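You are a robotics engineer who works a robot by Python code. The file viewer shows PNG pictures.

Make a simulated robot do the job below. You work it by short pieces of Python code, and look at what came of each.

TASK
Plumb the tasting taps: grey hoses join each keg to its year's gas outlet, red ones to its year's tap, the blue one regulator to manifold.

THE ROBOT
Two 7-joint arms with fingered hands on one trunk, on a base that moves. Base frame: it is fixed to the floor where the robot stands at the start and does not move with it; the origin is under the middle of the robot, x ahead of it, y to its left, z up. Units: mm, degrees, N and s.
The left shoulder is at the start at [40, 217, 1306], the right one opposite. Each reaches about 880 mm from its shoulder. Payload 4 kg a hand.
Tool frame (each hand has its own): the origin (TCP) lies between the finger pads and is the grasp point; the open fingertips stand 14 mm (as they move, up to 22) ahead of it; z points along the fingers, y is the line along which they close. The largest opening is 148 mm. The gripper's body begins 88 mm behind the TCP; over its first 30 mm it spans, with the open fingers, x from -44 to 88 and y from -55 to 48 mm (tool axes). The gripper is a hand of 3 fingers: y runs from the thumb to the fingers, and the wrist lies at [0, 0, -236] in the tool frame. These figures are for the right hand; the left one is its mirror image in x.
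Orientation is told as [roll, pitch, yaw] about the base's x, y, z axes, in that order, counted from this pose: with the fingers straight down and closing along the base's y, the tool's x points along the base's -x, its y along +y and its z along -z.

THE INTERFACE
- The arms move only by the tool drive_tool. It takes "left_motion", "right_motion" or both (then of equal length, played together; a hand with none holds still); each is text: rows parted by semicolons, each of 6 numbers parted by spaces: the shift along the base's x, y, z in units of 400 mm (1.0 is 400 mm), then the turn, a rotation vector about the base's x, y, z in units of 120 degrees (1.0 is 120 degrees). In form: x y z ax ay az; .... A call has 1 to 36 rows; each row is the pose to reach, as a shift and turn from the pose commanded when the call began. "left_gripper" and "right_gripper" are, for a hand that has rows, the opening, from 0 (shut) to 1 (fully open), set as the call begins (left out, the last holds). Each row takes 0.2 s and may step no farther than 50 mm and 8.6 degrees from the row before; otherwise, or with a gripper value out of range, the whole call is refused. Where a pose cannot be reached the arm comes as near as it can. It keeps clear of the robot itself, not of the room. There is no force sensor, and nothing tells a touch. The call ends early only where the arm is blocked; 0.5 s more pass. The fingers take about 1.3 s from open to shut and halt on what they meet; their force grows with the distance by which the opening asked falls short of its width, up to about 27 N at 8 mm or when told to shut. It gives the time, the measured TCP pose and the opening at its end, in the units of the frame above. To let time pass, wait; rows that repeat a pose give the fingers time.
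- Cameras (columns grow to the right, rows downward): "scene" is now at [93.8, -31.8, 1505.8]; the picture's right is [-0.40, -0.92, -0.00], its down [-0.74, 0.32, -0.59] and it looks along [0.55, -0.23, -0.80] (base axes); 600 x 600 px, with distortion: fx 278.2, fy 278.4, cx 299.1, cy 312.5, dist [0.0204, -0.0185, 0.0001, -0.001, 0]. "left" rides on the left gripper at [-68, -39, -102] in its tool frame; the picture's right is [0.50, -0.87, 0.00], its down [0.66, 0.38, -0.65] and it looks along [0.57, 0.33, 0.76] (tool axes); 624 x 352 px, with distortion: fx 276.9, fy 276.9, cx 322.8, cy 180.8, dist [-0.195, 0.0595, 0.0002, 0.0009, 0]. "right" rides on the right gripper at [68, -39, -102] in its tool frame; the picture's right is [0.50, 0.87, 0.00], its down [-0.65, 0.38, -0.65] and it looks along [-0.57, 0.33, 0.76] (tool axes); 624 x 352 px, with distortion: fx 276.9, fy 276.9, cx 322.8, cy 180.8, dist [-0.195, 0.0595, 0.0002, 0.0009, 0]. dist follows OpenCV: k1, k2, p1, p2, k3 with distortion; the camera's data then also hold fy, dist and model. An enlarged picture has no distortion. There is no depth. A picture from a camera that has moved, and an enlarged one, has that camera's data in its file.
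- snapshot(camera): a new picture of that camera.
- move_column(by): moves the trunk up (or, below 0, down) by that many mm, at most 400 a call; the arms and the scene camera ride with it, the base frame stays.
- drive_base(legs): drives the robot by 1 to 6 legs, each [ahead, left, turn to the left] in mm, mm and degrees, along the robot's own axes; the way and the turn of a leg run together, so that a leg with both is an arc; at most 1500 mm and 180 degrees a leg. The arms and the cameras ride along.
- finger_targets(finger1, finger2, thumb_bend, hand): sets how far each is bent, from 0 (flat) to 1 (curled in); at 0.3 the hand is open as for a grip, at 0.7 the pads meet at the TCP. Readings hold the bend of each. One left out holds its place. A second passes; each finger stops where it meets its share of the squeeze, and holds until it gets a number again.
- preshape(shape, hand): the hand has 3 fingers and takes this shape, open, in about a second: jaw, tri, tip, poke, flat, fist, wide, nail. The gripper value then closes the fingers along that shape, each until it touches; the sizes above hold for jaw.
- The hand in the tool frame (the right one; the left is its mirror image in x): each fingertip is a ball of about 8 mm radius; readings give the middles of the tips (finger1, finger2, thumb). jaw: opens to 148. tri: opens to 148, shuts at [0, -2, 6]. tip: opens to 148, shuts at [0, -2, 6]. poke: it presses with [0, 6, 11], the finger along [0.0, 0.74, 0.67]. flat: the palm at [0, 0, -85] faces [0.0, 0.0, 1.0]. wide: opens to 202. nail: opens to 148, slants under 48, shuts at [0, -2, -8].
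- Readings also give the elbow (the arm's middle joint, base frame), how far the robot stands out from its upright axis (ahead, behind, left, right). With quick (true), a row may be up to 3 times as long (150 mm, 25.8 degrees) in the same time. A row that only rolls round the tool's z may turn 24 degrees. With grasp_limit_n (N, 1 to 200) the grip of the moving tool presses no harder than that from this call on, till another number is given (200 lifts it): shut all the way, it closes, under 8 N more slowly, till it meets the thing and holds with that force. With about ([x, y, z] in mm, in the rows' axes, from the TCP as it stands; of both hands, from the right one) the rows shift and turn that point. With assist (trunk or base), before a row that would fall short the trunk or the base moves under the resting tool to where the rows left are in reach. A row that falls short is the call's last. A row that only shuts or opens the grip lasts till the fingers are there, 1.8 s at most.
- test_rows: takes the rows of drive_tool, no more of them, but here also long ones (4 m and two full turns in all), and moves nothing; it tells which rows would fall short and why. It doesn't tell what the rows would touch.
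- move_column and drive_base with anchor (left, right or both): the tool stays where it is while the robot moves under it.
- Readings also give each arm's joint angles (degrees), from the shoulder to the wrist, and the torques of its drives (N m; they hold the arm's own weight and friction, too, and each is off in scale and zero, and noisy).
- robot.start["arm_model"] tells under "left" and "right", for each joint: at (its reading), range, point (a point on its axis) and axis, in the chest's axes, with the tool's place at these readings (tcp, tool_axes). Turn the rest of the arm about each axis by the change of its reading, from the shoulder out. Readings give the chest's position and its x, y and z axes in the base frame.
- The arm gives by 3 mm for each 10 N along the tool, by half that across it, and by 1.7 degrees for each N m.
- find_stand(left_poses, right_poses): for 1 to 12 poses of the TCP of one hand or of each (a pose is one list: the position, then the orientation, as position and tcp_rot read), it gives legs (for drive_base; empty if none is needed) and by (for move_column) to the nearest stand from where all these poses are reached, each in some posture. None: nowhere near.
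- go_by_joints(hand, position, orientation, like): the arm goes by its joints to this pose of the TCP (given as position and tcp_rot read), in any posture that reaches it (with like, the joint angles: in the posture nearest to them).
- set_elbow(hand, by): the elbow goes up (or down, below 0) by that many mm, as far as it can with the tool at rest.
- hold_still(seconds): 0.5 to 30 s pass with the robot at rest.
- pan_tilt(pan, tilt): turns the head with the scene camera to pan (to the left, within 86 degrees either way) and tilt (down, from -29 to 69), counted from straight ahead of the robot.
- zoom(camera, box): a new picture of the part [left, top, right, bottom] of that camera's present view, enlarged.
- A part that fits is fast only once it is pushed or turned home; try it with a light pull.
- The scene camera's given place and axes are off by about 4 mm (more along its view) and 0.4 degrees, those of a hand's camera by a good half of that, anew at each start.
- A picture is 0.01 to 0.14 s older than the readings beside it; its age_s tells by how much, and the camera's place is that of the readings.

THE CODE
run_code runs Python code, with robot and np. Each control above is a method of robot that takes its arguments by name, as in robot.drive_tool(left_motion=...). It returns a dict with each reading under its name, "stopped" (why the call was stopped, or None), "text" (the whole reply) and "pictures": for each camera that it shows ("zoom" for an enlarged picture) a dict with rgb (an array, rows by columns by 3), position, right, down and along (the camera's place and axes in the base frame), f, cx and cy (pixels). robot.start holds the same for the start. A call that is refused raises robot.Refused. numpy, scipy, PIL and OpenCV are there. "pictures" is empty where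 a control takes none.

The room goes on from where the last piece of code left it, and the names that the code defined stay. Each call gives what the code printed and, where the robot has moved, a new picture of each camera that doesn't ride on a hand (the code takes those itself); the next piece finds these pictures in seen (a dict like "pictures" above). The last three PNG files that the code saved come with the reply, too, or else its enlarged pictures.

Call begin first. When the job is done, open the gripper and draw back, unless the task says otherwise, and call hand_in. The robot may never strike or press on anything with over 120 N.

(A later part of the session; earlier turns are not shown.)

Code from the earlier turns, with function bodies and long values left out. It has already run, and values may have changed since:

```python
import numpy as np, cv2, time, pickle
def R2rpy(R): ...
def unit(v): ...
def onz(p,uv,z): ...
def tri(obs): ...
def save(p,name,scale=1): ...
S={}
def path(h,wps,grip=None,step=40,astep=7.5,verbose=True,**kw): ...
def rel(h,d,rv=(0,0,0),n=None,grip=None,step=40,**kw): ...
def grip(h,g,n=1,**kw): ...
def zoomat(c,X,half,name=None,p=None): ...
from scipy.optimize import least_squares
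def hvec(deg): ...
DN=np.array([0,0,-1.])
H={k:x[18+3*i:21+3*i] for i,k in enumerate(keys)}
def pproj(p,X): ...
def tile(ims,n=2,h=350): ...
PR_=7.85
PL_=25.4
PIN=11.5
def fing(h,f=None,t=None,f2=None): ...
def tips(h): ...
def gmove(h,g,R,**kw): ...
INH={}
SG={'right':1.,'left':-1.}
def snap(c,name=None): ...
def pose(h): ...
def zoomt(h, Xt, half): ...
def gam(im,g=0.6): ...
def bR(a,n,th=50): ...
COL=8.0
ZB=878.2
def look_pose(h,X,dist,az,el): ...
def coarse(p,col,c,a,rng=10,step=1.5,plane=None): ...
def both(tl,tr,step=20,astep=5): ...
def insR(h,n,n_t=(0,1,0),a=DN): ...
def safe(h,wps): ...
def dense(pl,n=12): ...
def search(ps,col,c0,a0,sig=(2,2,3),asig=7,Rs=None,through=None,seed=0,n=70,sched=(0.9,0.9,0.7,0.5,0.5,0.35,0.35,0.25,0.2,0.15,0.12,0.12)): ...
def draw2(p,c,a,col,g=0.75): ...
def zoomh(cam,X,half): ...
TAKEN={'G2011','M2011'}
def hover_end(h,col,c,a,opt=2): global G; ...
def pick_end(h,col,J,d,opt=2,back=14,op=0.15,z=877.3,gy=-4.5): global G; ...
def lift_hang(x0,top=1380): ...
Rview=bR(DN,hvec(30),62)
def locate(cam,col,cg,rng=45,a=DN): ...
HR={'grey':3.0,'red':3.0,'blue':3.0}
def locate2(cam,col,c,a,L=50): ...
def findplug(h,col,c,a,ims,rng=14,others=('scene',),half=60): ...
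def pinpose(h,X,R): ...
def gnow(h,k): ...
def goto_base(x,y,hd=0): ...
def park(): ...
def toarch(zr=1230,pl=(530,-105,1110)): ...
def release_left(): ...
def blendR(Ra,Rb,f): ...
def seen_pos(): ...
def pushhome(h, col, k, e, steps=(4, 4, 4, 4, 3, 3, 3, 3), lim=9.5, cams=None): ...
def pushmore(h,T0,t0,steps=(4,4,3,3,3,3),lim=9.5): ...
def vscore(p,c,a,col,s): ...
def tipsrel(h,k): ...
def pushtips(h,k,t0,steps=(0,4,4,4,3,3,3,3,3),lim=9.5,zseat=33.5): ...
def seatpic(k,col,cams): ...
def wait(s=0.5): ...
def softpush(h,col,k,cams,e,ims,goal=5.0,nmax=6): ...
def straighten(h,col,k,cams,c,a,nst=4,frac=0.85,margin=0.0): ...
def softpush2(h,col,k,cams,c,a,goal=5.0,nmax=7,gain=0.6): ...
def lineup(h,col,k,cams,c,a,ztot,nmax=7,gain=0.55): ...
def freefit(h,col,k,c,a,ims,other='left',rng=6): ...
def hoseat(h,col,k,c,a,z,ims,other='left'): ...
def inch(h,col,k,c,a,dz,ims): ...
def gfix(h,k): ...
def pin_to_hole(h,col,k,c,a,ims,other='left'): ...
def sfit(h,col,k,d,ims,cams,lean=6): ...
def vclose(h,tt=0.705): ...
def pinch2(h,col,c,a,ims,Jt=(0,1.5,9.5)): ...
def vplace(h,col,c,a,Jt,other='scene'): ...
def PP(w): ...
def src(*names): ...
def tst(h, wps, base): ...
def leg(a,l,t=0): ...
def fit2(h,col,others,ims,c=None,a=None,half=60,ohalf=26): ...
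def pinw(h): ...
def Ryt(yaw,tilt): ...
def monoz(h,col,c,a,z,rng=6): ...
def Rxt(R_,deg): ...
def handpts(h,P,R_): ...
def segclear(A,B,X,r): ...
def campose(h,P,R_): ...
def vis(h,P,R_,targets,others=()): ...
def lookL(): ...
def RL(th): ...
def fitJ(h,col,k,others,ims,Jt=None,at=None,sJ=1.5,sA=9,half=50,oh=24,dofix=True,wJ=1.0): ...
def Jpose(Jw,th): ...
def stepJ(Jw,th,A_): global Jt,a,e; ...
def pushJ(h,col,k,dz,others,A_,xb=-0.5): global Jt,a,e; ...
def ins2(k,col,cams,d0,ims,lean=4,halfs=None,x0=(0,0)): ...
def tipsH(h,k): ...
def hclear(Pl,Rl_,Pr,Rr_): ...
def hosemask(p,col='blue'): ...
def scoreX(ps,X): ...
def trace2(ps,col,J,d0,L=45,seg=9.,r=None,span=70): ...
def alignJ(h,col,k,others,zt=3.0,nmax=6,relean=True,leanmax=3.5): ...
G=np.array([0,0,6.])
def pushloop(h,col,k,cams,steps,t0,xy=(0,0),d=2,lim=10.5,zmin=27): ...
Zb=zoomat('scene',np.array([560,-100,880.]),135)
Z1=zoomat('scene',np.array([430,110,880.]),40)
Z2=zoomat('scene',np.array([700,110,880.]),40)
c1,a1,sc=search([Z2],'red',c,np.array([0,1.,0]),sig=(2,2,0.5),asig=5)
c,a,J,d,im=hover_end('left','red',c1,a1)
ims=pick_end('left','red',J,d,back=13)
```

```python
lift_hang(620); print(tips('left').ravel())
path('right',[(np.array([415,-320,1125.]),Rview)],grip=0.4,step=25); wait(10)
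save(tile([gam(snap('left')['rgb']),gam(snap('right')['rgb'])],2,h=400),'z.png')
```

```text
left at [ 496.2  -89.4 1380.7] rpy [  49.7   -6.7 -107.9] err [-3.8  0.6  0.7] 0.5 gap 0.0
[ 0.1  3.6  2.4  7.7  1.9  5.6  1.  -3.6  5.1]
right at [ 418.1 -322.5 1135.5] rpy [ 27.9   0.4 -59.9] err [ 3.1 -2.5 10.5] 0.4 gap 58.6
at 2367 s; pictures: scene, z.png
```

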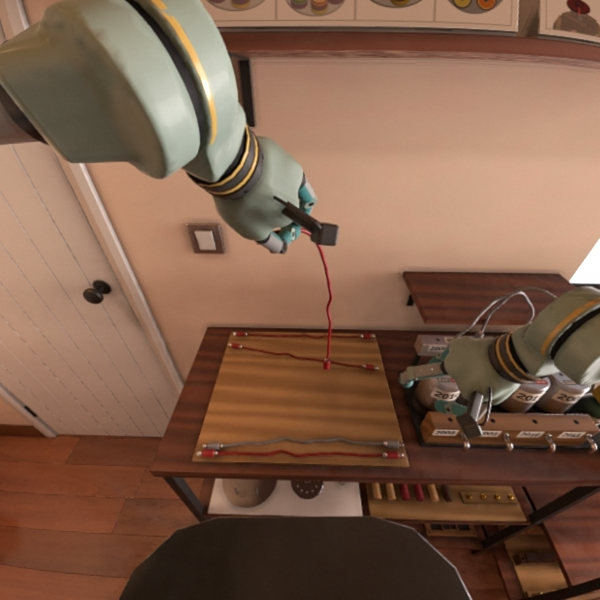

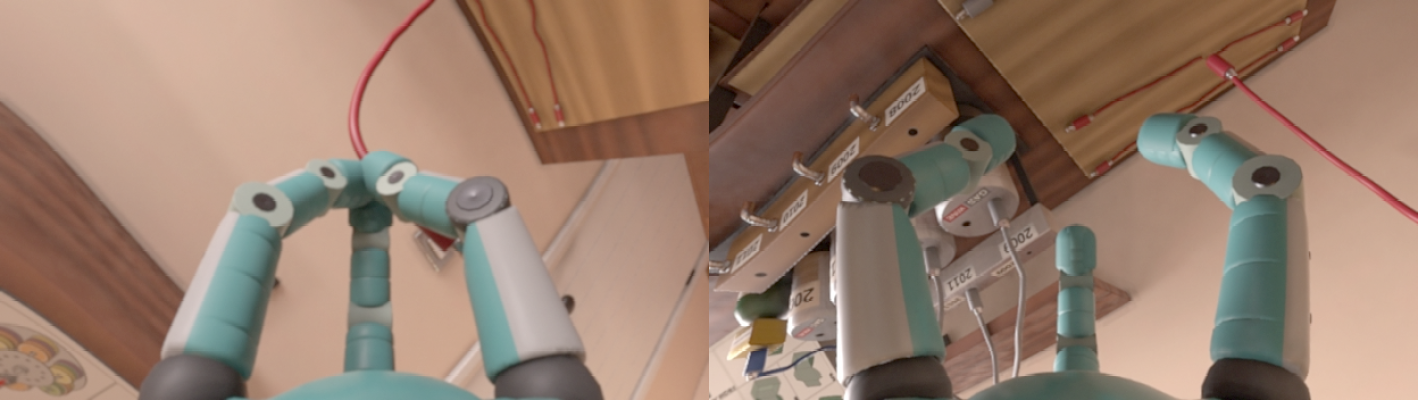

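```python
def guess(cam,uvs,uvc):
    return tri([(snap('scene'),uvs),(snap(cam),uvc)])
cg,res=guess('right',(327,364),((1217-709)*624/709,65*624/709)); print(cg,res)
c,a,im,s=locate('right','red',cg,20)
c,a,pts,im=locate2('right','red',c,a); save(tile(im,2,h=400),'z.png')
```

```text
[ 555.56 -164.71 1016.39] [0.77 0.77]
located [ 556.63 -164.58 1013.74] [-0.04 -0.02 -1.  ] [43.3, 39.9] t 4.0 6.653522729873657
plug [ 556.5  -164.54 1013.7 ] [-0.04 -0.02 -1.  ] [42.9, 42.5] trace 1.99 [[0.8, 0.5, 20.7], [1.2, -0.9, 29.6], [1.5, -1.5, 38.5], [1.9, -1.3, 47.5], [2.2, -1.1, 56.5], [2.5, -0.9, 65.5], [2.9, -0.7, 74.5]]
at 2368 s; pictures: z.png
```

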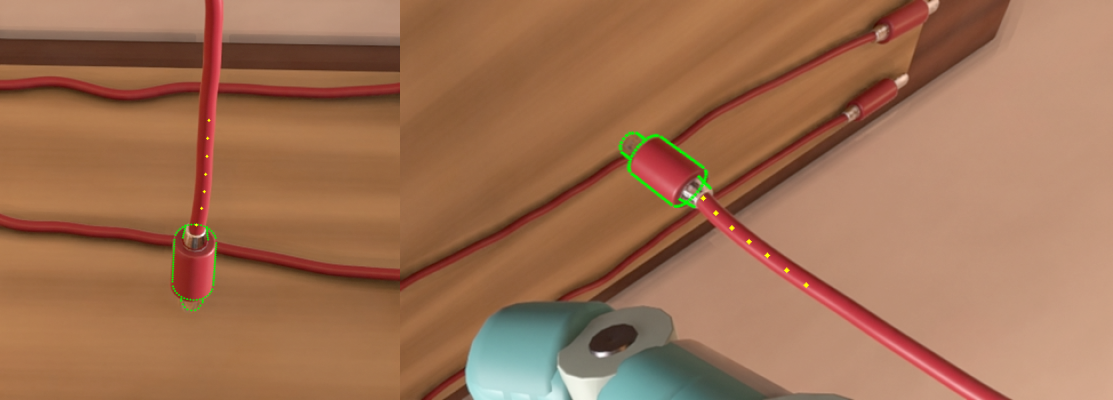

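```python
def vg(h,col,c,n,th=60,dd=DN,Jt=(0,-9.5,8.3),tt=0.705):
    global G
    G=np.array(Jt,float); z=c[2]; R_=bR(dd,n,th); J=c+[0,0,20.7]; n=unit(n)
    wp=[(J-70*n+[0,0,14]-R_@G,R_),(J-30*n+[0,0,3]-R_@G,R_)]; safe(h,wp+[(J-R_@G,R_)]); path(h,wp,grip=0.4,step=18,verbose=False); wait(2)
    c,im,_=monoz(h,col,c,DN,z,rng=9); gmove(h,c+[0,0,20.7],R_,step=7,verbose=False); wait(1.5)
    for i in range(3):
        c,im,(P,R1)=monoz(h,col,c,DN,z); e=R1.T@(c+[0,0,20.7]-P)-G
        if np.linalg.norm(e)<1.4: break
        rel(h,R1@e*0.85,n=3); wait(1.5)
    ims=[im]
    fing(h,0.66,0.59); fing(h,0.71,None); print(tips(h).ravel()); ims.append(gam(zoomt(h,[0,-4,14],50)['rgb']))
    if abs(tips(h)[0,0]-tips(h)[1,0])<15.8:
        fing(h,None,0.665); fing(h,None,tt); wait(1); print(tips(h).ravel())
        P,R1=pose(h); findplug(h,col,P+R1@np.array([0,-11,30]),R1@unit([0,-0.3,0.95]),ims,rng=8,others=(),half=50)
    else: print('FINGERS PINCH THE HOSE')
    return ims
ims=vg('right','red',c,hvec(35)); save(tile(ims,3),'z.png')
```

```text
mono [ 557.98 -160.06 1013.92] atz [ 558.27 -160.03 1013.7 ] [53.8] J tool [ 4.52 20.14 26.32]
mono [ 560.03 -158.98 1013.6 ] atz [ 559.93 -158.97 1013.7 ] [53.0] J tool [-0.23 -7.08 11.36]
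mono [ 561.72 -156.37 1012.06] atz [ 559.98 -156.24 1013.7 ] [51.7] J tool [ 1.   -8.55  7.78]
mono [ 561.37 -156.37 1013.01] atz [ 560.65 -156.31 1013.7 ] [52.0] J tool [-0.02 -8.89 10.97]
[  6.8   2.9   4.5  -6.7   3.5   4.3  -0.2 -27.6   6.7]
[  7.5   5.8   6.4  -7.4   5.4   6.4   0.1 -11.7   6.8]
plug [ 568.07 -149.2  1012.24] [ 0.15  0.05 -0.99] [35.7] tool (array([  1.87, -11.63,  32.4 ]), array([-0.05, -0.36,  0.93]))
at 2391 s; pictures: scene, z.png
```

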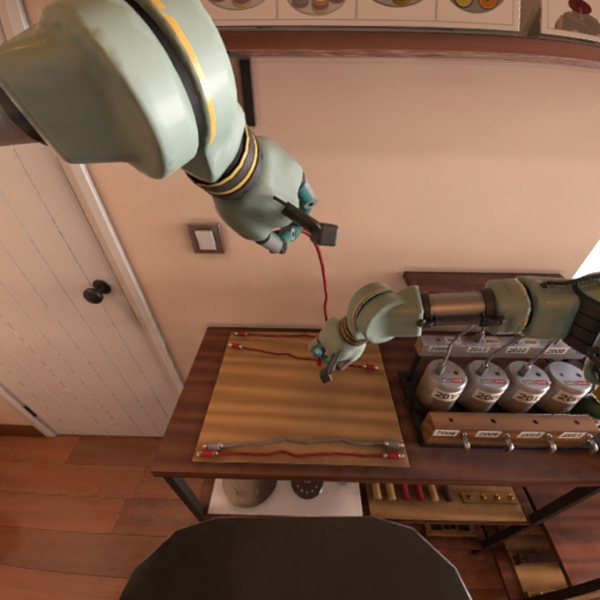

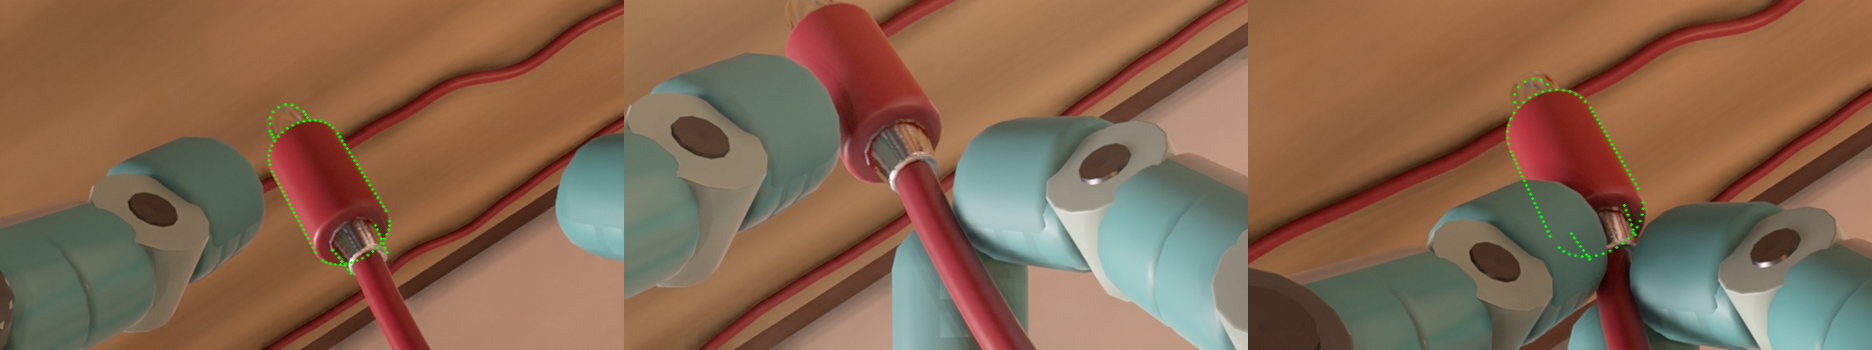

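```python
toarch(); print(tips('right').ravel(),tips('left').ravel())
release_left(); print(tips('right').ravel())
save(tile([gam(snap('left')['rgb']),gam(snap('right')['rgb'])],2,h=400),'z.png')
```

```text
left at [ 508.4  -76.  1284.3] err [ 0.24 -2.5  -1.39] 0.7 q [122.  20. -94. 112. 120. -98. 124.] elbow [ 354.  223. 1495.]
right at [ 535.  -205.7 1129.8] err [-0.3   0.67  0.94] 0.3 q [ 101.   45. -100.  117.  102.  -67.   43.] elbow [ 339. -547. 1361.]
left at [ 532.8 -107.3 1111. ] err [ 2.8 -2.3  1. ] 0.1 q [ 100.    9.  -99.   84.  132. -101.  104.] elbow [ 412.  152. 1371.]
right at [ 499.7 -269.1 1230.7] err [-0.3  0.9  0.7] 0.3 q [111.  54. -93. 112. 136. -84.  12.] elbow [ 288. -590. 1395.]
[  7.5   6.4   6.1  -7.4   5.4   6.4   0.1 -11.7   6.8] [ 1.7  4.4  1.5  6.6 -0.4  4.8  0.  -2.1  4. ]
left at [ 428.7  -20.  1131.4] rpy [  27.9    0.1 -124.9] err [-1.3  0.   1.4] 0.2 gap 73.7
[  7.8   7.    6.4  -7.4   5.4   6.4   0.1 -11.7   6.8]
at 2420 s; pictures: scene, z.png
```

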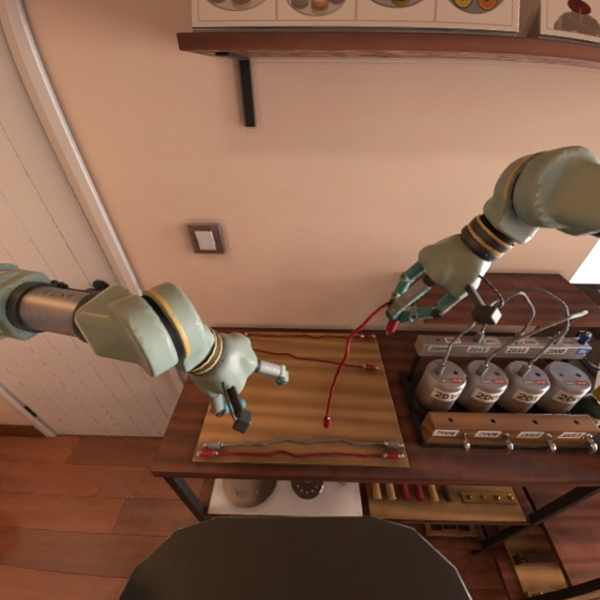

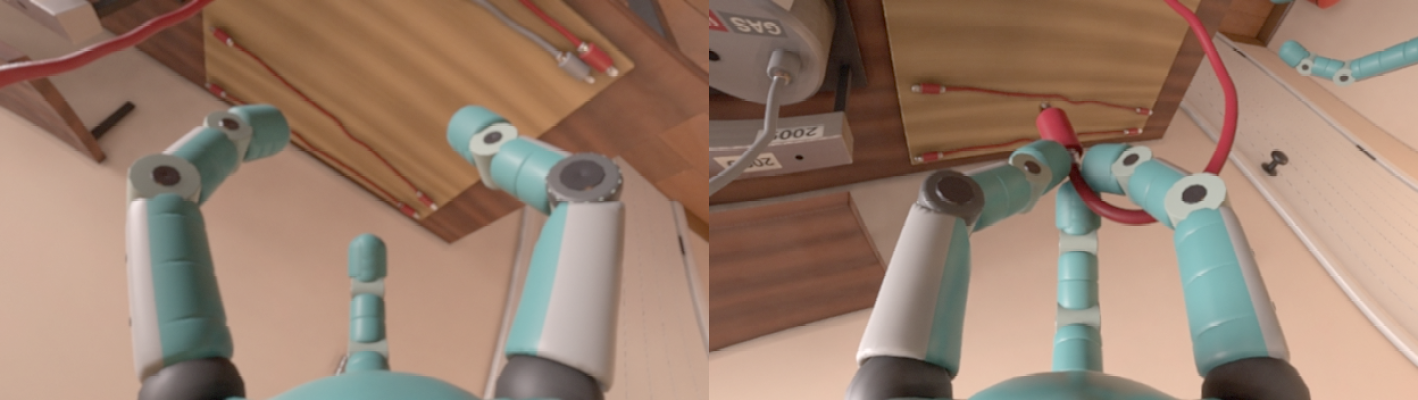

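```python
rel('right',[45,0,70],n=10)
X=np.array([465,-160,1050.]); P,R_=look_pose('left',X,260,-75,38); print(P,R2rpy(R_)); safe('left',[(P,R_)]); path('left',[(P,R_)],step=20,grip=0.5); wait(10)
Zs=zoomat('scene',X,60); Vl=snap('left'); save(tile([gam(Zs['rgb']),gam(Vl['rgb'])],2,h=400),'z.png')
def redblob(p,X,rng=60):
    # best position of a hanging plug near X in one picture
    return coarse(p,'red',X,DN,rng,3.0)
c,a,im,s=locate('left','red',X,60)
c,a,pts,im=locate2('left','red',c,a); save(tile(im,2,h=400),'z2.png')
```

```text
[ 437.    -55.48 1125.55] [  5.66   9.69 135.48]
left at [ 436.9  -56.2 1124. ] rpy [  5.8   9.6 135.2] err [-0.1  -0.72 -1.55] 0.3 gap 73.7
located [ 489.87 -160.95 1021.72] [ 0.02  0.02 -1.  ] [50.9, 50.0] t 36.0 15.211374521255493
plug [ 490.01 -161.05 1021.72] [ 0.02  0.02 -1.  ] [51.2, 51.8] trace 1.99 [[-0.4, -0.3, 20.7], [-2.2, 1.0, 29.4], [-3.1, 1.7, 38.3], [-3.3, 1.5, 47.3], [-3.5, 1.4, 56.3], [-2.8, 1.2, 65.3], [-2.2, 1.1, 74.3]]
at 2436 s; pictures: scene, z.png, z2.png
```

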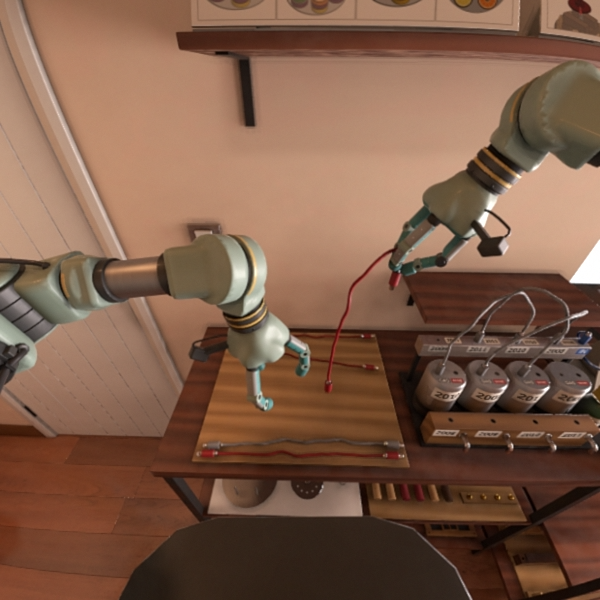

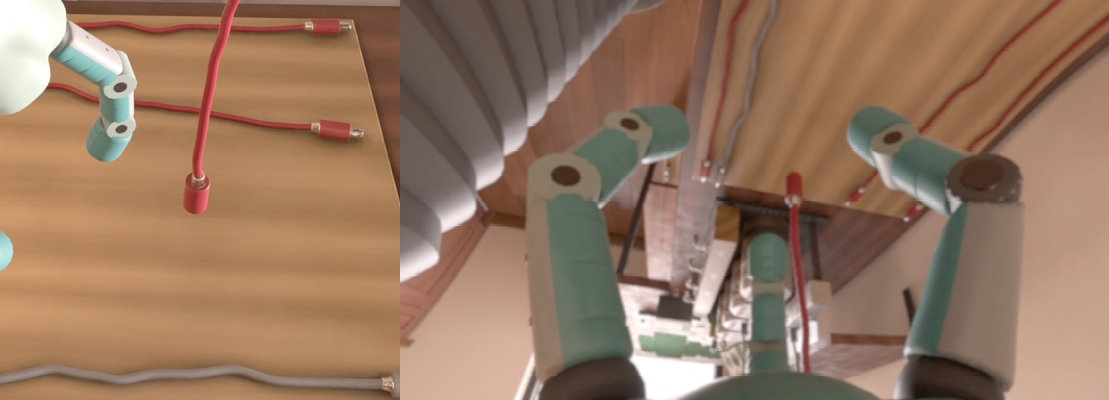

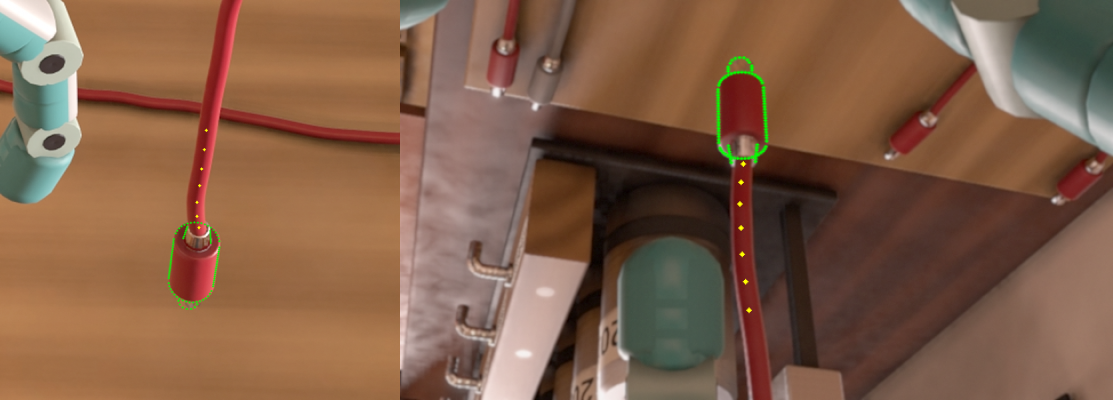

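```python
ims=vg('left','red',c,hvec(-45),th=57); save(tile(ims,3),'z.png')
```

```text
mono [ 490.02 -160.99 1022.39] atz [ 490.89 -161.22 1021.72] [53.7] J tool [-0.22 14.93 27.78]
mono [ 491.09 -161.33 1020.83] atz [ 490.09 -161.23 1021.72] [51.3] J tool [ -0.06 -10.14   7.64]
[ -7.    2.4   4.9   6.9   2.9   6.1   0.5 -28.1   6.4]
[ -7.8   7.6   6.7   7.2   4.9   6.5  -0.2 -11.    7.1]
plug [ 498.59 -170.59 1024.55] [ 0.36 -0.15 -0.92] [32.3] tool (array([-0.87, -9.27, 29.49]), array([ 0.15, -0.2 ,  0.97]))
at 2450 s; pictures: scene, z.png
```

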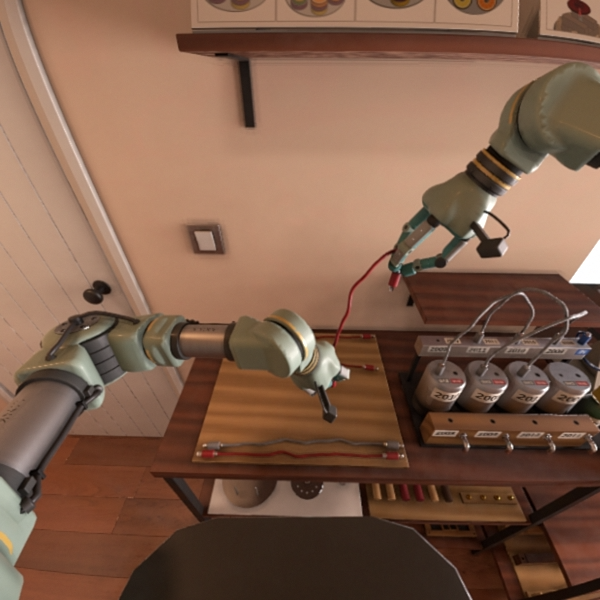

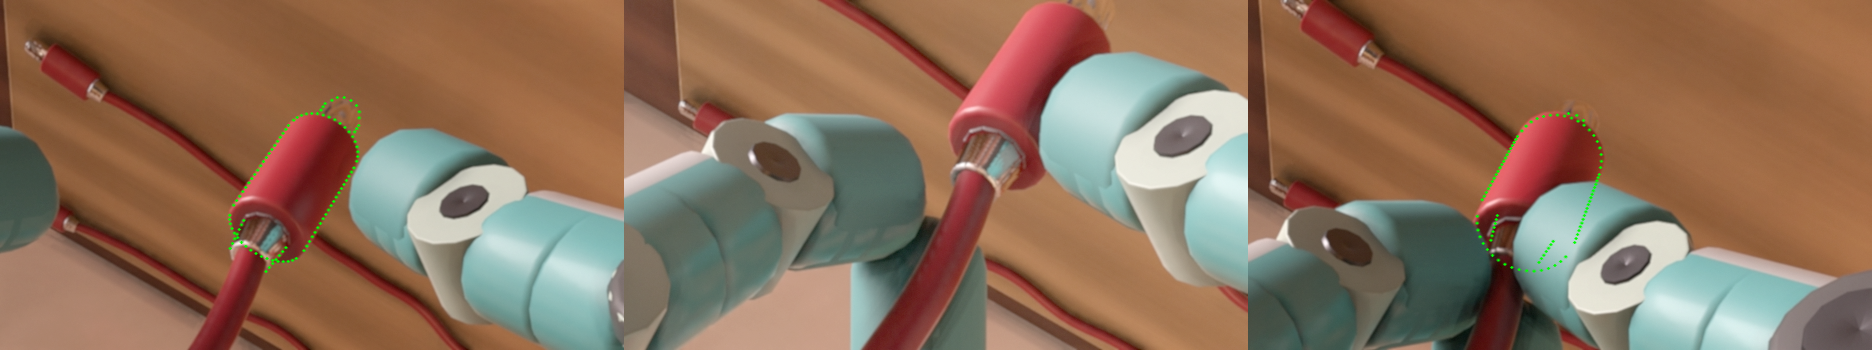

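```python
INH['left']=(np.array([0,-10,29.5]),unit([0.05,-0.25,0.97])); INH['right']=(np.array([1,-11.5,32.]),unit([0,-0.35,0.93]))
def carry2(zl=1270,zr=1290):
    bx,by,_=S['robot x, y, heading']
    Rl=insR('left',hvec(-55)); Rr=insR('right',hvec(55))
    tl=(np.array([bx+460,by+110,float(zl)]),Rl); tr=(np.array([bx+460,by-140,float(zr)]),Rr)
    pl,Rl0=pose('left'); pr,Rr0=pose('right'); m=((pl+[-10,100,90],Rl0),(pr+[-20,10,-10],Rr0))
    safe('left',[m[0],tl]); safe('right',[m[1],tr])
    both(*m,step=14,astep=4); both(tl,tr,step=14,astep=4); print(tips('left').ravel(),tips('right').ravel())
carry2(); wait(1); ZA=zoomat('scene',np.array([570,-560,1120.]),75); save(gam(ZA['rgb'],0.7),'z2.png')
goto_base(-25,-540,0); wait(1); print(tips('left').ravel(),tips('right').ravel())
save(tile([gam(snap('left')['rgb']),gam(snap('right')['rgb'])],2,h=400),'z.png')
```

```text
left at [ 482.7  -63.4 1143.7] err [-0.54  0.78 -0.63] 0.2 q [ 86.  34. -79. 128.  95. -92.  77.] elbow [ 375.  304. 1298.]
right at [ 525.4 -259.3 1289.4] err [1.  1.2 2. ] 0.0 q [116.  49. -93. 101. 144. -90.  11.] elbow [ 302. -563. 1426.]
left at [ 478.4   11.2 1272.8] err [-0.9 -0.8  2.8] 0.2 q [ 110.   36.  -80.  106.  145. -110.   54.] elbow [ 346.  313. 1419.]
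right at [ 479.6 -237.4 1289.8] err [ 0.3  0.6 -0.2] 0.4 q [ 126.   45. -100.  112.  142.  -90.   38.] elbow [ 294. -547. 1473.]
[ -7.8   7.6   6.7   7.2   4.9   6.5  -0.2 -11.    7.1] [  8.1   6.1   5.5  -7.4   5.4   6.4   0.1 -11.7   6.8]
base [-23.2, -534.2, 0.6] None
[ -7.8   7.6   6.7   7.2   4.9   6.5  -0.2 -11.    7.1] [  8.1   6.1   5.5  -7.4   5.4   6.4   0.1 -11.7   6.8]
at 2467 s; pictures: scene, z2.png, z.png
```

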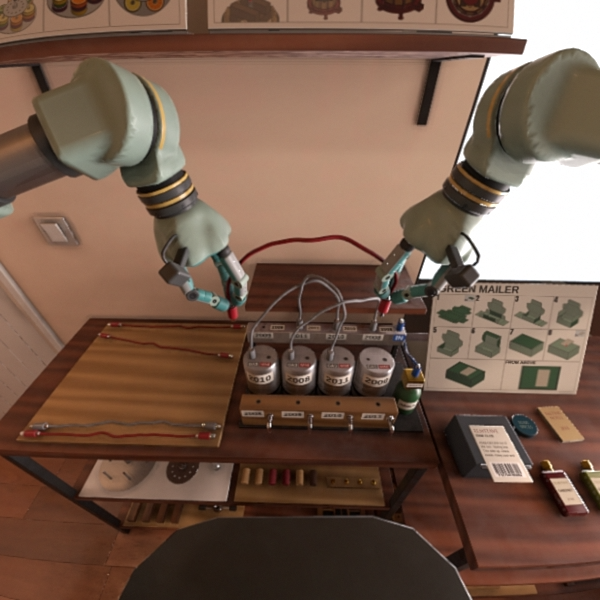

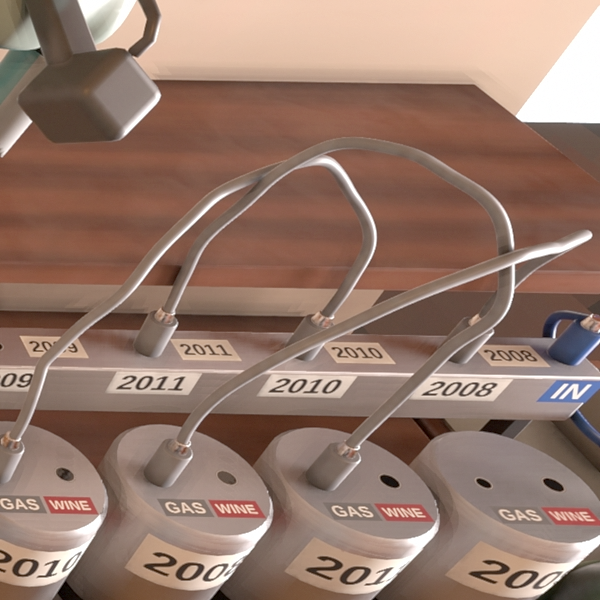

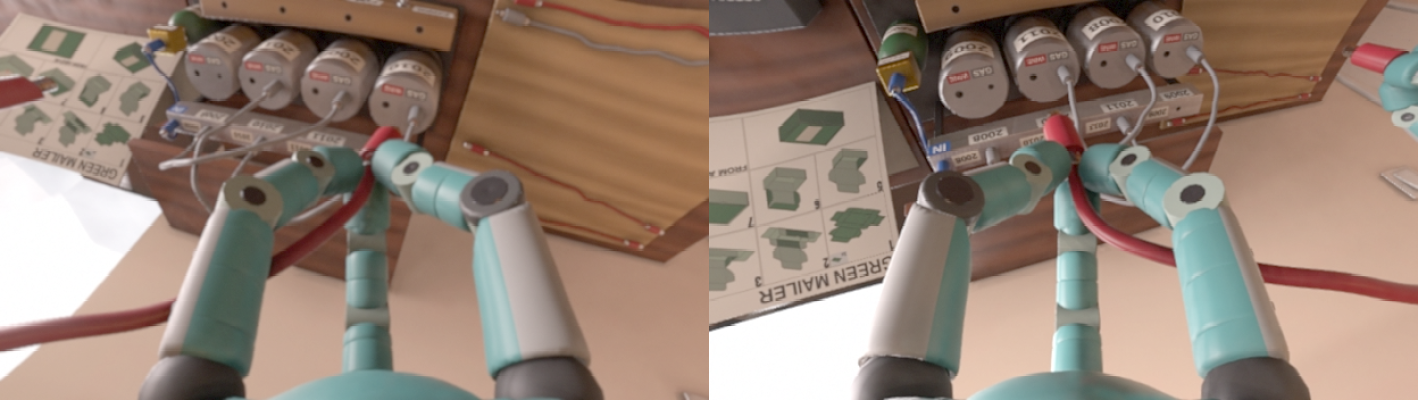

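```python
ZB2=zoomat('scene',np.array([570,-560,1120.]),85); save(gam(ZB2['rgb'],0.7),'z2.png')
Vl=zoomh('left',np.array([560,-600,1110.]),90); save(gam(Vl['rgb'],0.7),'z.png',2)
```

```text
at 2467 s; pictures: z2.png, z.png
```

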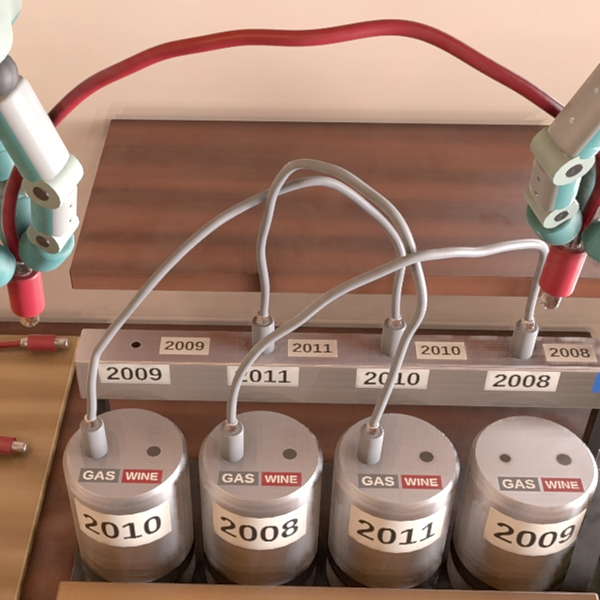

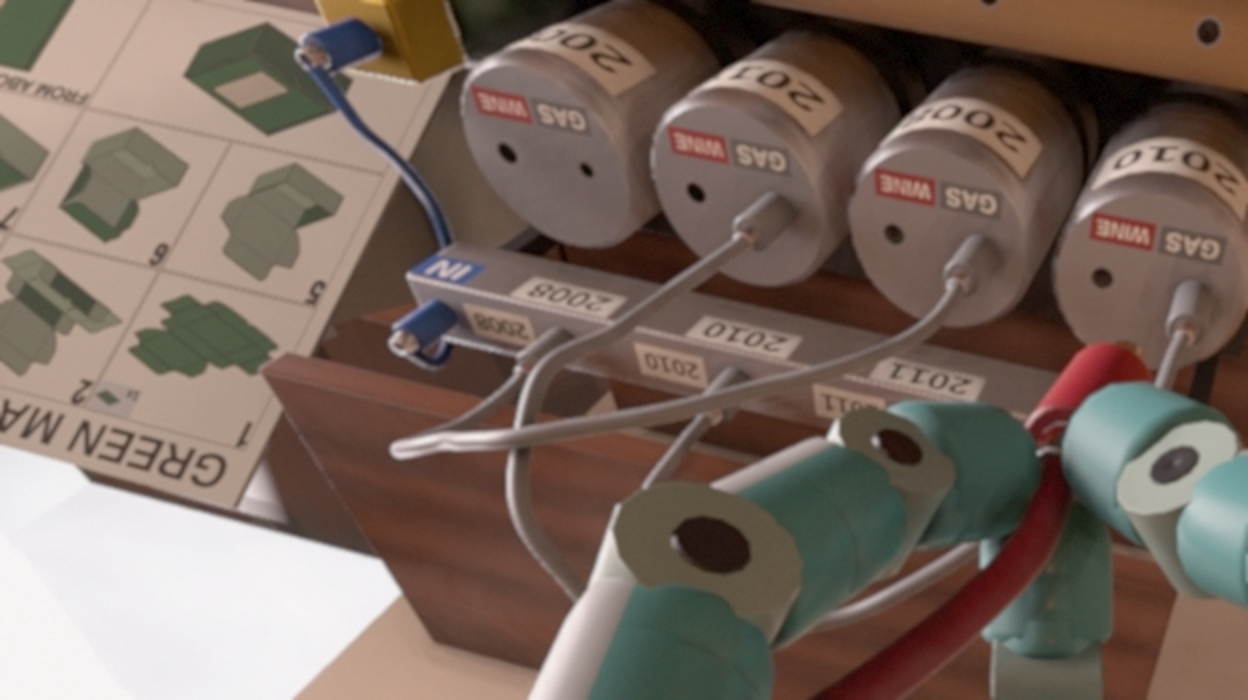

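```python
def pdist(q,pl):
    pl=np.array(pl,float); A=pl[:-1]; D=pl[1:]-A; t=np.clip(((q[:,None]-A)*D).sum(2)/(D*D).sum(1),0,1); return np.linalg.norm(q[:,None]-A-t[...,None]*D,axis=2).min(1)
def fitcurve(J0,J1,views,N=17,h0=120):
    s=np.linspace(0,1,N); 
    # start: rays of the first view at a guessed height
    p,pl=views[0]; D_=np.array(dense(pl,20)); L=np.r_[0,np.cumsum(np.linalg.norm(np.diff(D_,axis=0),axis=1))]; uv=np.c_[np.interp(s*L[-1],L,D_[:,0]),np.interp(s*L[-1],L,D_[:,1])]
    X0=np.array([onz(p,u,J0[2]+(J1[2]-J0[2])*t+h0*np.sin(np.pi*t)**0.7 if 0<t<1 else J0[2]) for u,t in zip(uv,s)])
    def f(x):
        X=np.vstack([J0,x.reshape(-1,3),J1]); seg=np.linalg.norm(np.diff(X,axis=0),axis=1); r=[(seg-seg.mean())*0.5,(X[2:]-2*X[1:-1]+X[:-2]).ravel()*0.12]
        for p,pl in views:
            q=pproj(p,X); sc=np.linalg.norm(X.mean(0)-p['position'])/p['f']; 
            if len(pl[0])==2 and p is not Vl: r.append(pdist(q,pl)*sc)
            r.append(pdist(np.array(pl,float),q)*sc)
        return np.concatenate(r)
    x=least_squares(f,X0[1:-1].ravel()); X=np.vstack([J0,x.x.reshape(-1,3),J1]); print('len',np.linalg.norm(np.diff(X,axis=0),axis=1).sum().round(),'cost',round(x.cost,1)); return X
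up=np.array([0,0,33.4]); hf=lambda L:[(x/2,y/2) for x,y in L]
ARCH={}
ARCH['2008']=fitcurve(H['G2008']+up,H['M2008']+up,[(ZB2,[(232,423),(234,385),(258,346),(300,316),(345,286),(405,260),(470,252),(535,243),(545,255),(537,280),(528,318)]),(ZA,[(182,443),(198,415),(245,376),(320,338),(400,298),(490,265),(550,247),(588,235),(545,260),(500,290),(480,318)]),(Vl,hf([(955,288),(925,325),(830,370),(700,404),(560,430),(400,452),(470,415),(520,375)]))])
ARCH['2011']=fitcurve(H['G2011']+up,H['M2011']+up,[(ZB2,[(375,422),(395,370),(421,310),(417,260),(392,210),(345,175),(300,162),(275,185),(262,250),(264,315)]),(ZA,[(352,446),(420,385),(490,320),(507,280),(500,215),(445,170),(365,143),(300,160),(245,198),(200,245),(168,312)]),(Vl,hf([(742,242),(610,335),(545,370),(522,430),(518,510),(570,590)]))])
ARCH['2010']=fitcurve(H['G2010']+up,H['M2010']+up,[(ZB2,[(92,420),(97,355),(135,305),(190,245),(260,198),(320,180),(370,208),(400,245),(397,315)]),(ZA,[(14,435),(45,352),(120,298),(165,240),(215,195),(315,160),(350,190),(370,245),(326,312)])])
for kk,X in ARCH.items(): print(kk,X.round().astype(int).tolist())
```

```text
len 384.0 cost 49.0
len 385.0 cost 76.1
len 379.0 cost 29.6
2008 [[537, -515, 1042], [537, -516, 1067], [535, -523, 1091], [533, -533, 1113], [533, -550, 1131], [535, -568, 1146], [535, -586, 1161], [538, -606, 1172], [543, -629, 1177], [553, -650, 1172], [563, -670, 1166], [575, -690, 1161], [586, -710, 1153], [599, -720, 1137], [606, -723, 1114], [614, -725, 1091], [613, -725, 1067]]
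2011 [[535, -609, 1042], [533, -615, 1066], [533, -620, 1091], [537, -626, 1114], [537, -632, 1137], [541, -630, 1158], [551, -625, 1176], [556, -615, 1193], [573, -599, 1203], [585, -580, 1207], [590, -558, 1210], [601, -545, 1191], [609, -541, 1168], [615, -538, 1143], [619, -535, 1118], [618, -536, 1093], [617, -537, 1067]]
2010 [[540, -421, 1042], [548, -425, 1065], [558, -429, 1087], [561, -443, 1106], [563, -458, 1125], [575, -473, 1138], [589, -489, 1149], [602, -507, 1156], [610, -527, 1167], [612, -549, 1176], [620, -571, 1178], [625, -589, 1166], [626, -607, 1153], [625, -621, 1136], [617, -631, 1118], [615, -631, 1093], [615, -631, 1067]]
at 2467 s; pictures: none, as the robot has not moved
```

```python
def obstacles():
    X=[];r=[]
    for kk,A in ARCH.items():
        D=np.vstack([np.linspace(a_,b_,4) for a_,b_ in zip(A[:-1],A[1:])]); X.append(D); r.append(np.full(len(D),3.))
    for kk in TAKEN: X.append(H[kk]+np.outer([5,13,21],[0,0,1])); r.append(np.full(3,8.))
    return np.vstack(X),np.concatenate(r)
def handall(h,P,R_):
    X,r=handpts(h,P,R_); s=SG[h]
    b=np.array([[0,0,-100],[0,0,-118],[s*75,-43,-112],[s*55,-32,-125]]); return np.vstack([X,b@R_.T+P]),np.r_[r,40,48,26,18]
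def oclear(h,P,R_):
    X,r=handall(h,P,R_); O,ro=obstacles(); return (np.linalg.norm(X[:,None]-O[None],axis=2)-r[:,None]-ro[None]).min()
Jt0=np.array([0,-4,10.])
for kk in ('W2011','W2008','W2010','W2009'):
  for h in ('left',):
    for th in (76,62):
        o=[]
        for az in range(-180,180,20):
            R_=bR(DN,hvec(az),th); o.append('%d:%d'%(az,min(oclear(h,H[kk]+[0,0,z]-R_@Jt0,R_) for z in (34,45,60))))
        print(kk,h,th,' '.join(o))
```

```text
W2011 left 76 -180:-41 -160:-38 -140:-42 -120:-48 -100:-46 -80:-39 -60:-30 -40:-22 -20:-16 0:-11 20:-11 40:-8 60:-12 80:-18 100:-26 120:-35 140:-45 160:-46
W2011 left 62 -180:-17 -160:-15 -140:-36 -120:-41 -100:-42 -80:-39 -60:-20 -40:-7 -20:-3 0:-11 20:-7 40:0 60:2 80:-7 100:-17 120:-36 140:-44 160:-28
W2008 left 76 -180:-35 -160:-26 -140:-13 -120:-14 -100:-15 -80:-16 -60:-17 -40:-17 -20:-18 0:-19 20:-21 40:-27 60:-35 80:-42 100:-41 120:-33 140:-32 160:-35
W2008 left 62 -180:-44 -160:-38 -140:-28 -120:-19 -100:-8 -80:-7 -60:-3 -40:0 -20:0 0:-10 20:-9 40:-9 60:-21 80:-38 100:-44 120:-44 140:-39 160:-36
W2010 left 76 -180:-22 -160:-18 -140:-14 -120:-10 -100:-12 -80:-6 -60:-2 -40:-7 -20:-10 0:-8 20:0 40:-20 60:-12 80:-22 100:-12 120:-13 140:-19 160:-23
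W2010 left 62 -180:-25 -160:-15 -140:-10 -120:-12 -100:-12 -80:-3 -60:-8 -40:-11 -20:-7 0:0 20:6 40:-9 60:-12 80:-11 100:-17 120:-27 140:-37 160:-38
W2009 left 76 -180:-5 -160:-14 -140:-16 -120:-10 -100:-4 -80:3 -60:12 -40:15 -20:20 0:29 20:39 40:40 60:27 80:18 100:15 120:14 140:8 160:2
W2009 left 62 -180:-19 -160:-36 -140:-43 -120:-38 -100:-28 -80:-8 -60:12 -40:23 -20:33 0:43 20:41 40:31 60:27 80:27 100:20 120:16 140:11 160:-2
at 2467 s; pictures: none, as the robot has not moved
```

```python
k='T2011'; h='right'; col='red'
Rr=insR('right',hvec(35)); Rl=insR('left',hvec(-70))
r1=pinpose('right',H[k]+[-15,0,110],Rr); r2=pinpose('right',H[k]+[0,0,14],Rr)
l1=(np.array([425,-470,1190.]),Rl); l2=(np.array([420,-490,1130.]),Rl)
safe('right',[r1,r2]); safe('left',[l1,l2]); print(oclear('left',*l2),oclear('right',*r2))
both(l1,r1,step=14,astep=4); both(l2,r2,step=10,astep=4); wait(1)
ims=[]; e,a=fitJ(h,col,k,['scene'],ims,sJ=2.5,sA=10,wJ=0.5); ims+=[gam(snap('left')['rgb'])]; save(tile(ims,3),'z.png')
```

```text
86.9735889811141 50.01564252638882
left at [ 423.3 -470.6 1191.4] err [-1.7 -0.6  1.4] 0.3 q [  98.   32.  -79.  111.  135. -105.   44.] elbow [ 334. -151. 1362.]
right at [ 437.1 -723.  1111. ] err [ 0.09 -0.53 -0.48] 0.3 q [ 109.   53. -110.  128.  104.  -75.   63.] elbow [  256. -1023.  1382.]
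left at [ 420.1 -491.4 1129.3] err [ 0.1 -1.4 -0.7] 0.2 q [  89.   29.  -79.  113.  124. -102.   45.] elbow [ 346. -162. 1312.]
right at [ 450.5 -722.6 1017.1] err [-1.51 -0.13  1.62] 0.3 q [  95.   51. -111.  124.   86.  -69.   64.] elbow [  270. -1016.  1319.]
pin [ 7.   5.6 14.3] lean [14.1  2.9] J [-3.9  3.3 57.8] Jt [ 5.1 -4.7 13.5] at [-0.09 -0.13  0.99] [35, 33] tq 15.05 [  8.1   6.1   5.5  -7.4   5.4   6.4   0.6 -11.2   8.6]
at 2474 s; pictures: scene, z.png
```

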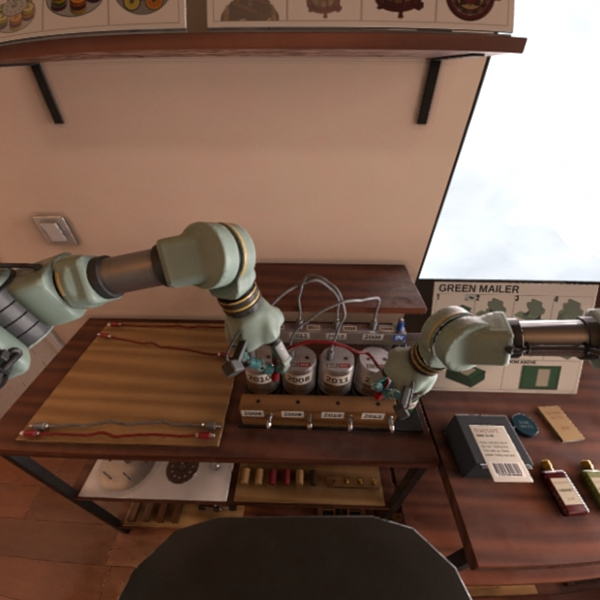

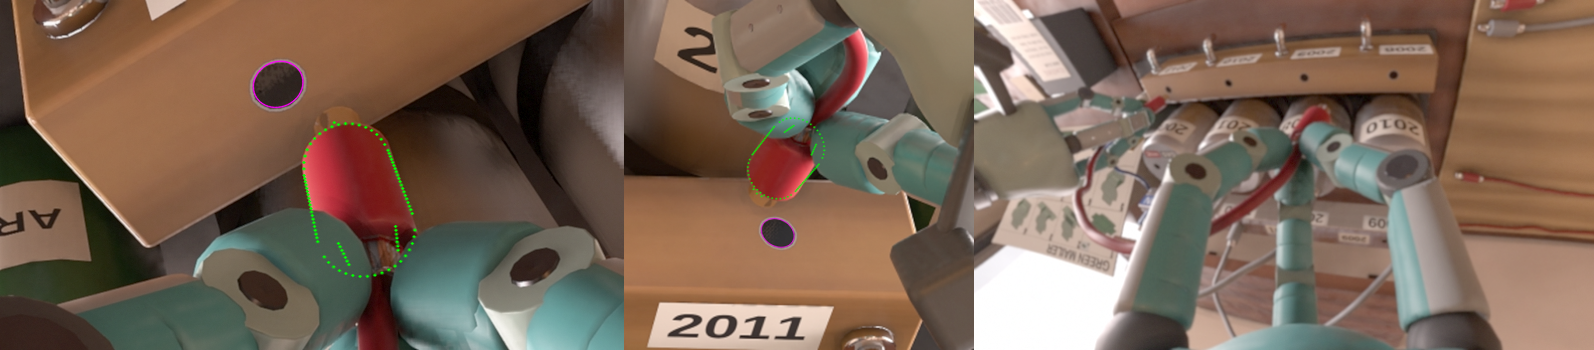

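```python
INH['right']=(np.array([1,-11.5,32.]),unit([0,-0.3,0.95]))
e,a=alignJ(h,col,k,['scene','left']); save(tile(ims,3),'z.png')
```

```text
pin [ 3.1  7.2 14.5] lean [2.  7.6] J [ 1.5  1.3 59. ] Jt [ 0.4 -1.3 13.6] at [ 0.09 -0.25  0.96] [34, 32, 46] tq 15.05 [  8.1   6.1   5.5  -7.4   5.4   6.4   0.6 -11.2   8.6]
pin [1.2 0.4 5.9] lean [1.9 3. ] J [-0.3 -1.9 50.7] Jt [ 1.6 -1.3 13.5] at [ 0.1  -0.21  0.97] [32, 29, 43] tq 14.94 [  8.1   6.1   5.5  -7.4   5.4   6.4   0.6 -11.2   8.6]
pin [0.1 3.1 5.8] lean [0.  2.8] J [ 0.1  0.9 50.6] Jt [ 1.6 -1.8 12.7] at [ 0.14 -0.19  0.97] [35, 31, 41] tq 15.33 [  8.1   6.1   5.5  -7.4   5.4   6.4   0.6 -11.2   8.6]
pin [-1.1 -0.4  1.8] lean [-0.3  3.8] J [-0.9 -3.4 46.6] Jt [ 0.6 -1.6 14.2] at [ 0.15 -0.18  0.97] [35, 32, 39] tq 15.91 [  8.1   6.1   5.5  -7.4   5.4   6.4   0.6 -11.2   8.6]
pin [ 1.  -1.6  3.1] lean [1. 1.] J [ 0.2 -2.4 48. ] Jt [ 1.8 -1.6 14.3] at [ 0.1  -0.19  0.98] [35, 29, 41] tq 15.72 [  8.1   6.1   5.5  -7.4   5.4   6.4   0.6 -11.2   8.6]
pin [-0.9  1.5  4.1] lean [0.9 2.3] J [-1.6 -0.4 48.9] Jt [ 1.8 -1.5 13.6] at [ 0.12 -0.18  0.98] [35, 30, 41] tq 15.52 [  8.1   6.1   5.5  -7.4   5.4   6.4   0.6 -11.2   8.6]
pin [-0.5  1.3  2.1] lean [0.  2.7] J [-0.5 -0.8 47. ] Jt [ 1.4 -1.2 14.2] at [ 0.14 -0.19  0.97] [35, 31, 41] tq 15.74 [  8.1   6.1   5.5  -7.4   5.4   6.4   0.6 -11.2   8.6]
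at 2486 s; pictures: scene, z.png
```

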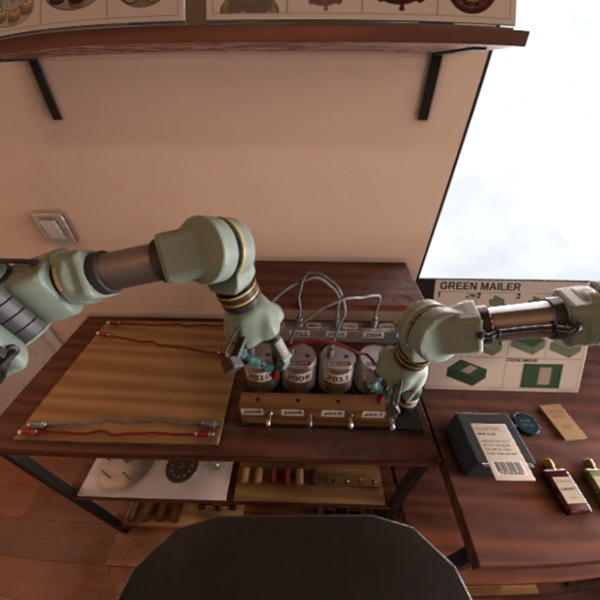

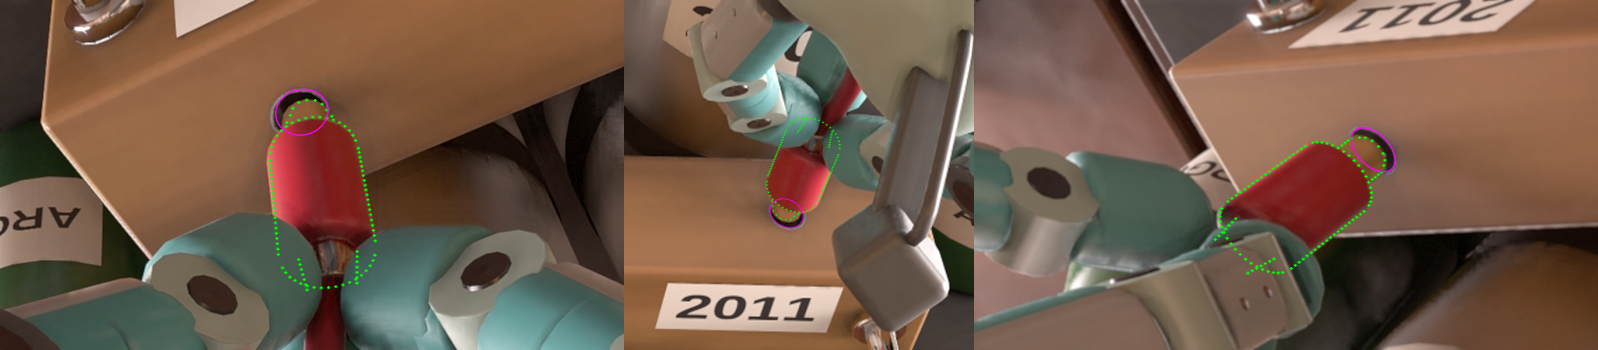

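```python
t0=S[h+'_joint torques'][0]; T0=tipsH(h,k).mean(0); print(T0)
rel(h,[-e[0]*0.8,-e[1]*0.8,-e[2]-2.5],n=4); wait(0.5)
d,A_=pushloop(h,col,k,['left','scene'],(2,3,3,3,3,3,3,3,3,3),t0,d=2.5,zmin=31); save(tile(A_,2),'z.png')
```

```text
[-0.64 -1.2  54.52]
 tips [-0.2 -2.  48.4] dtq 1.1 [  8.1   6.1   5.5  -7.4   5.4   6.4   0.6 -11.2   8.6] T2011 depth 2.3 lean 0.1 1.9 J [-0.2 -1.1 42.6] sc [37, 31]
 tips [ 1.3 -0.3 47.5] dtq 1.7 [  7.6   5.7   6.1  -7.4   5.4   6.4   0.2 -11.1   6.9] T2011 depth 3.1 lean -1.0 -2.6 J [ 0.7  1.6 41.8] sc [34, 31]
 tips [ 1.2  1.2 44.8] dtq 2.2 [  8.3   7.7   6.3  -7.4   5.4   6.4   0.2 -11.1   6.9] T2011 depth 3.1 lean -1.3 -6.9 J [ 1.   4.6 41.5] sc [32, 24]
 tips [-1.6 -0.4 42.5] dtq 2.5 [  7.6   5.9   5.9  -6.7   3.4   5.6   0.6 -10.4   7.5] T2011 depth 5.6 lean 2.5 -5.7 J [-1.5  3.9 39.1] sc [24, 22]
 tips [ 0.7  0.6 41.8] dtq 4.0 [ 6.8  6.2  6.  -7.2  4.7  5.6  0.  -9.8  7.8] T2011 depth 6.0 lean -1.2 -7.5 J [ 0.9  5.  38.5] sc [24, 22]
 tips [ 0.3  0.7 41.1] dtq 5.3 [ 6.8  6.2  6.  -6.9  4.5  5.9 -0.1 -8.6  6.9] T2011 depth 7.1 lean -2.0 -6.3 J [ 1.2  4.2 37.6] sc [24, 21]
 tips [-0.6 -0.6 34.9] dtq 6.2 [ 7.2  4.6  6.6 -6.9  3.5  6.4  0.2 -9.9  7.6] T2011 depth 11.5 lean 1.9 -7.1 J [-1.1  3.7 33.2] sc [25, 20]
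 tips [-0.8 -0.8 36.4] dtq 7.2 [  6.9   6.1   5.6  -7.2   5.3   5.9   0.2 -10.2   6. ] T2011 depth 11.3 lean 1.1 -7.5 J [-0.8  4.1 33.3] sc [26, 21]
 tips [ 0.3 -0.1 35.9] dtq 10.6 [ 6.9  4.6  6.6 -7.5  4.3  5.7  0.  -9.6  6.7] T2011 depth 11.8 lean 1.2 -7.5 J [-0.3  4.1 32.8] sc [25, 20]
at 2502 s; pictures: scene, z.png
```

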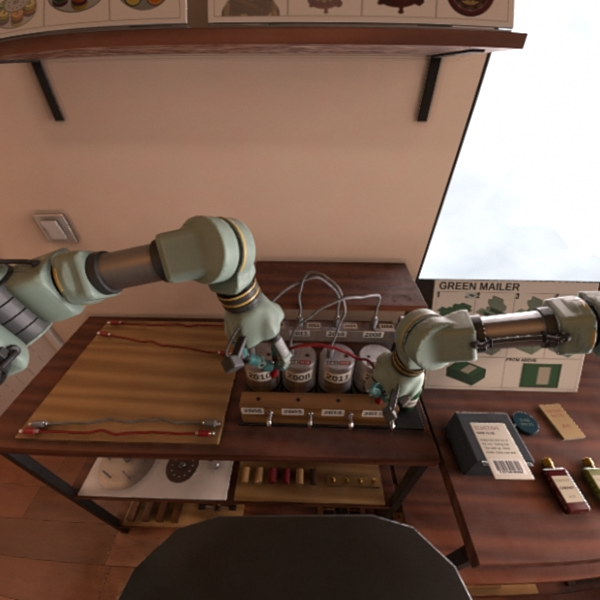

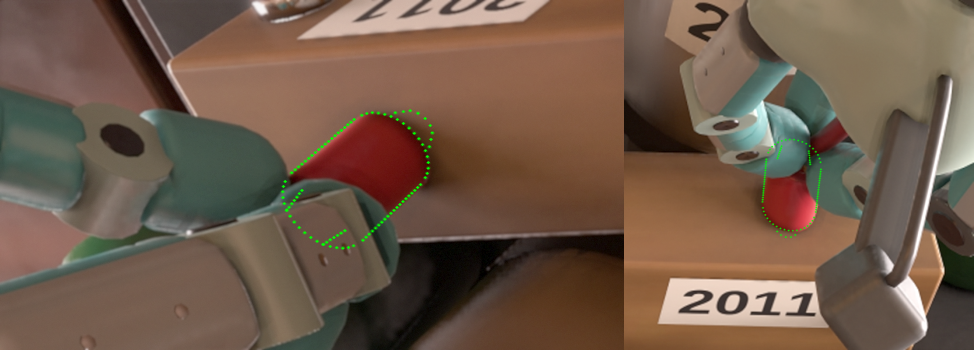

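```python
def letgo(h,k,n,back=55,up=12,op=0.22):
    rel(h,[0,0,15],n=4); wait(0.5); print('unloaded',tipsH(h,k).mean(0).round(1)); grip(h,op,3); wait(0.5)
    rel(h,-unit(n)*back+[0,0,up],n=8); wait(0.5); TAKEN.add(k)
letgo(h,k,hvec(35))
A_=[]; d,c,a=ins2(k,col,['left','scene','right'],10.5,A_,lean=4); save(tile(A_,3),'z.png')
```

```text
unloaded [ 0.6 -1.5 38.9]
T2011 depth 11.3 lean -0.5 0.2 J [ 0.1 -0.1 33.6] sc [46, 32, 0]
at 2509 s; pictures: scene, z.png
```

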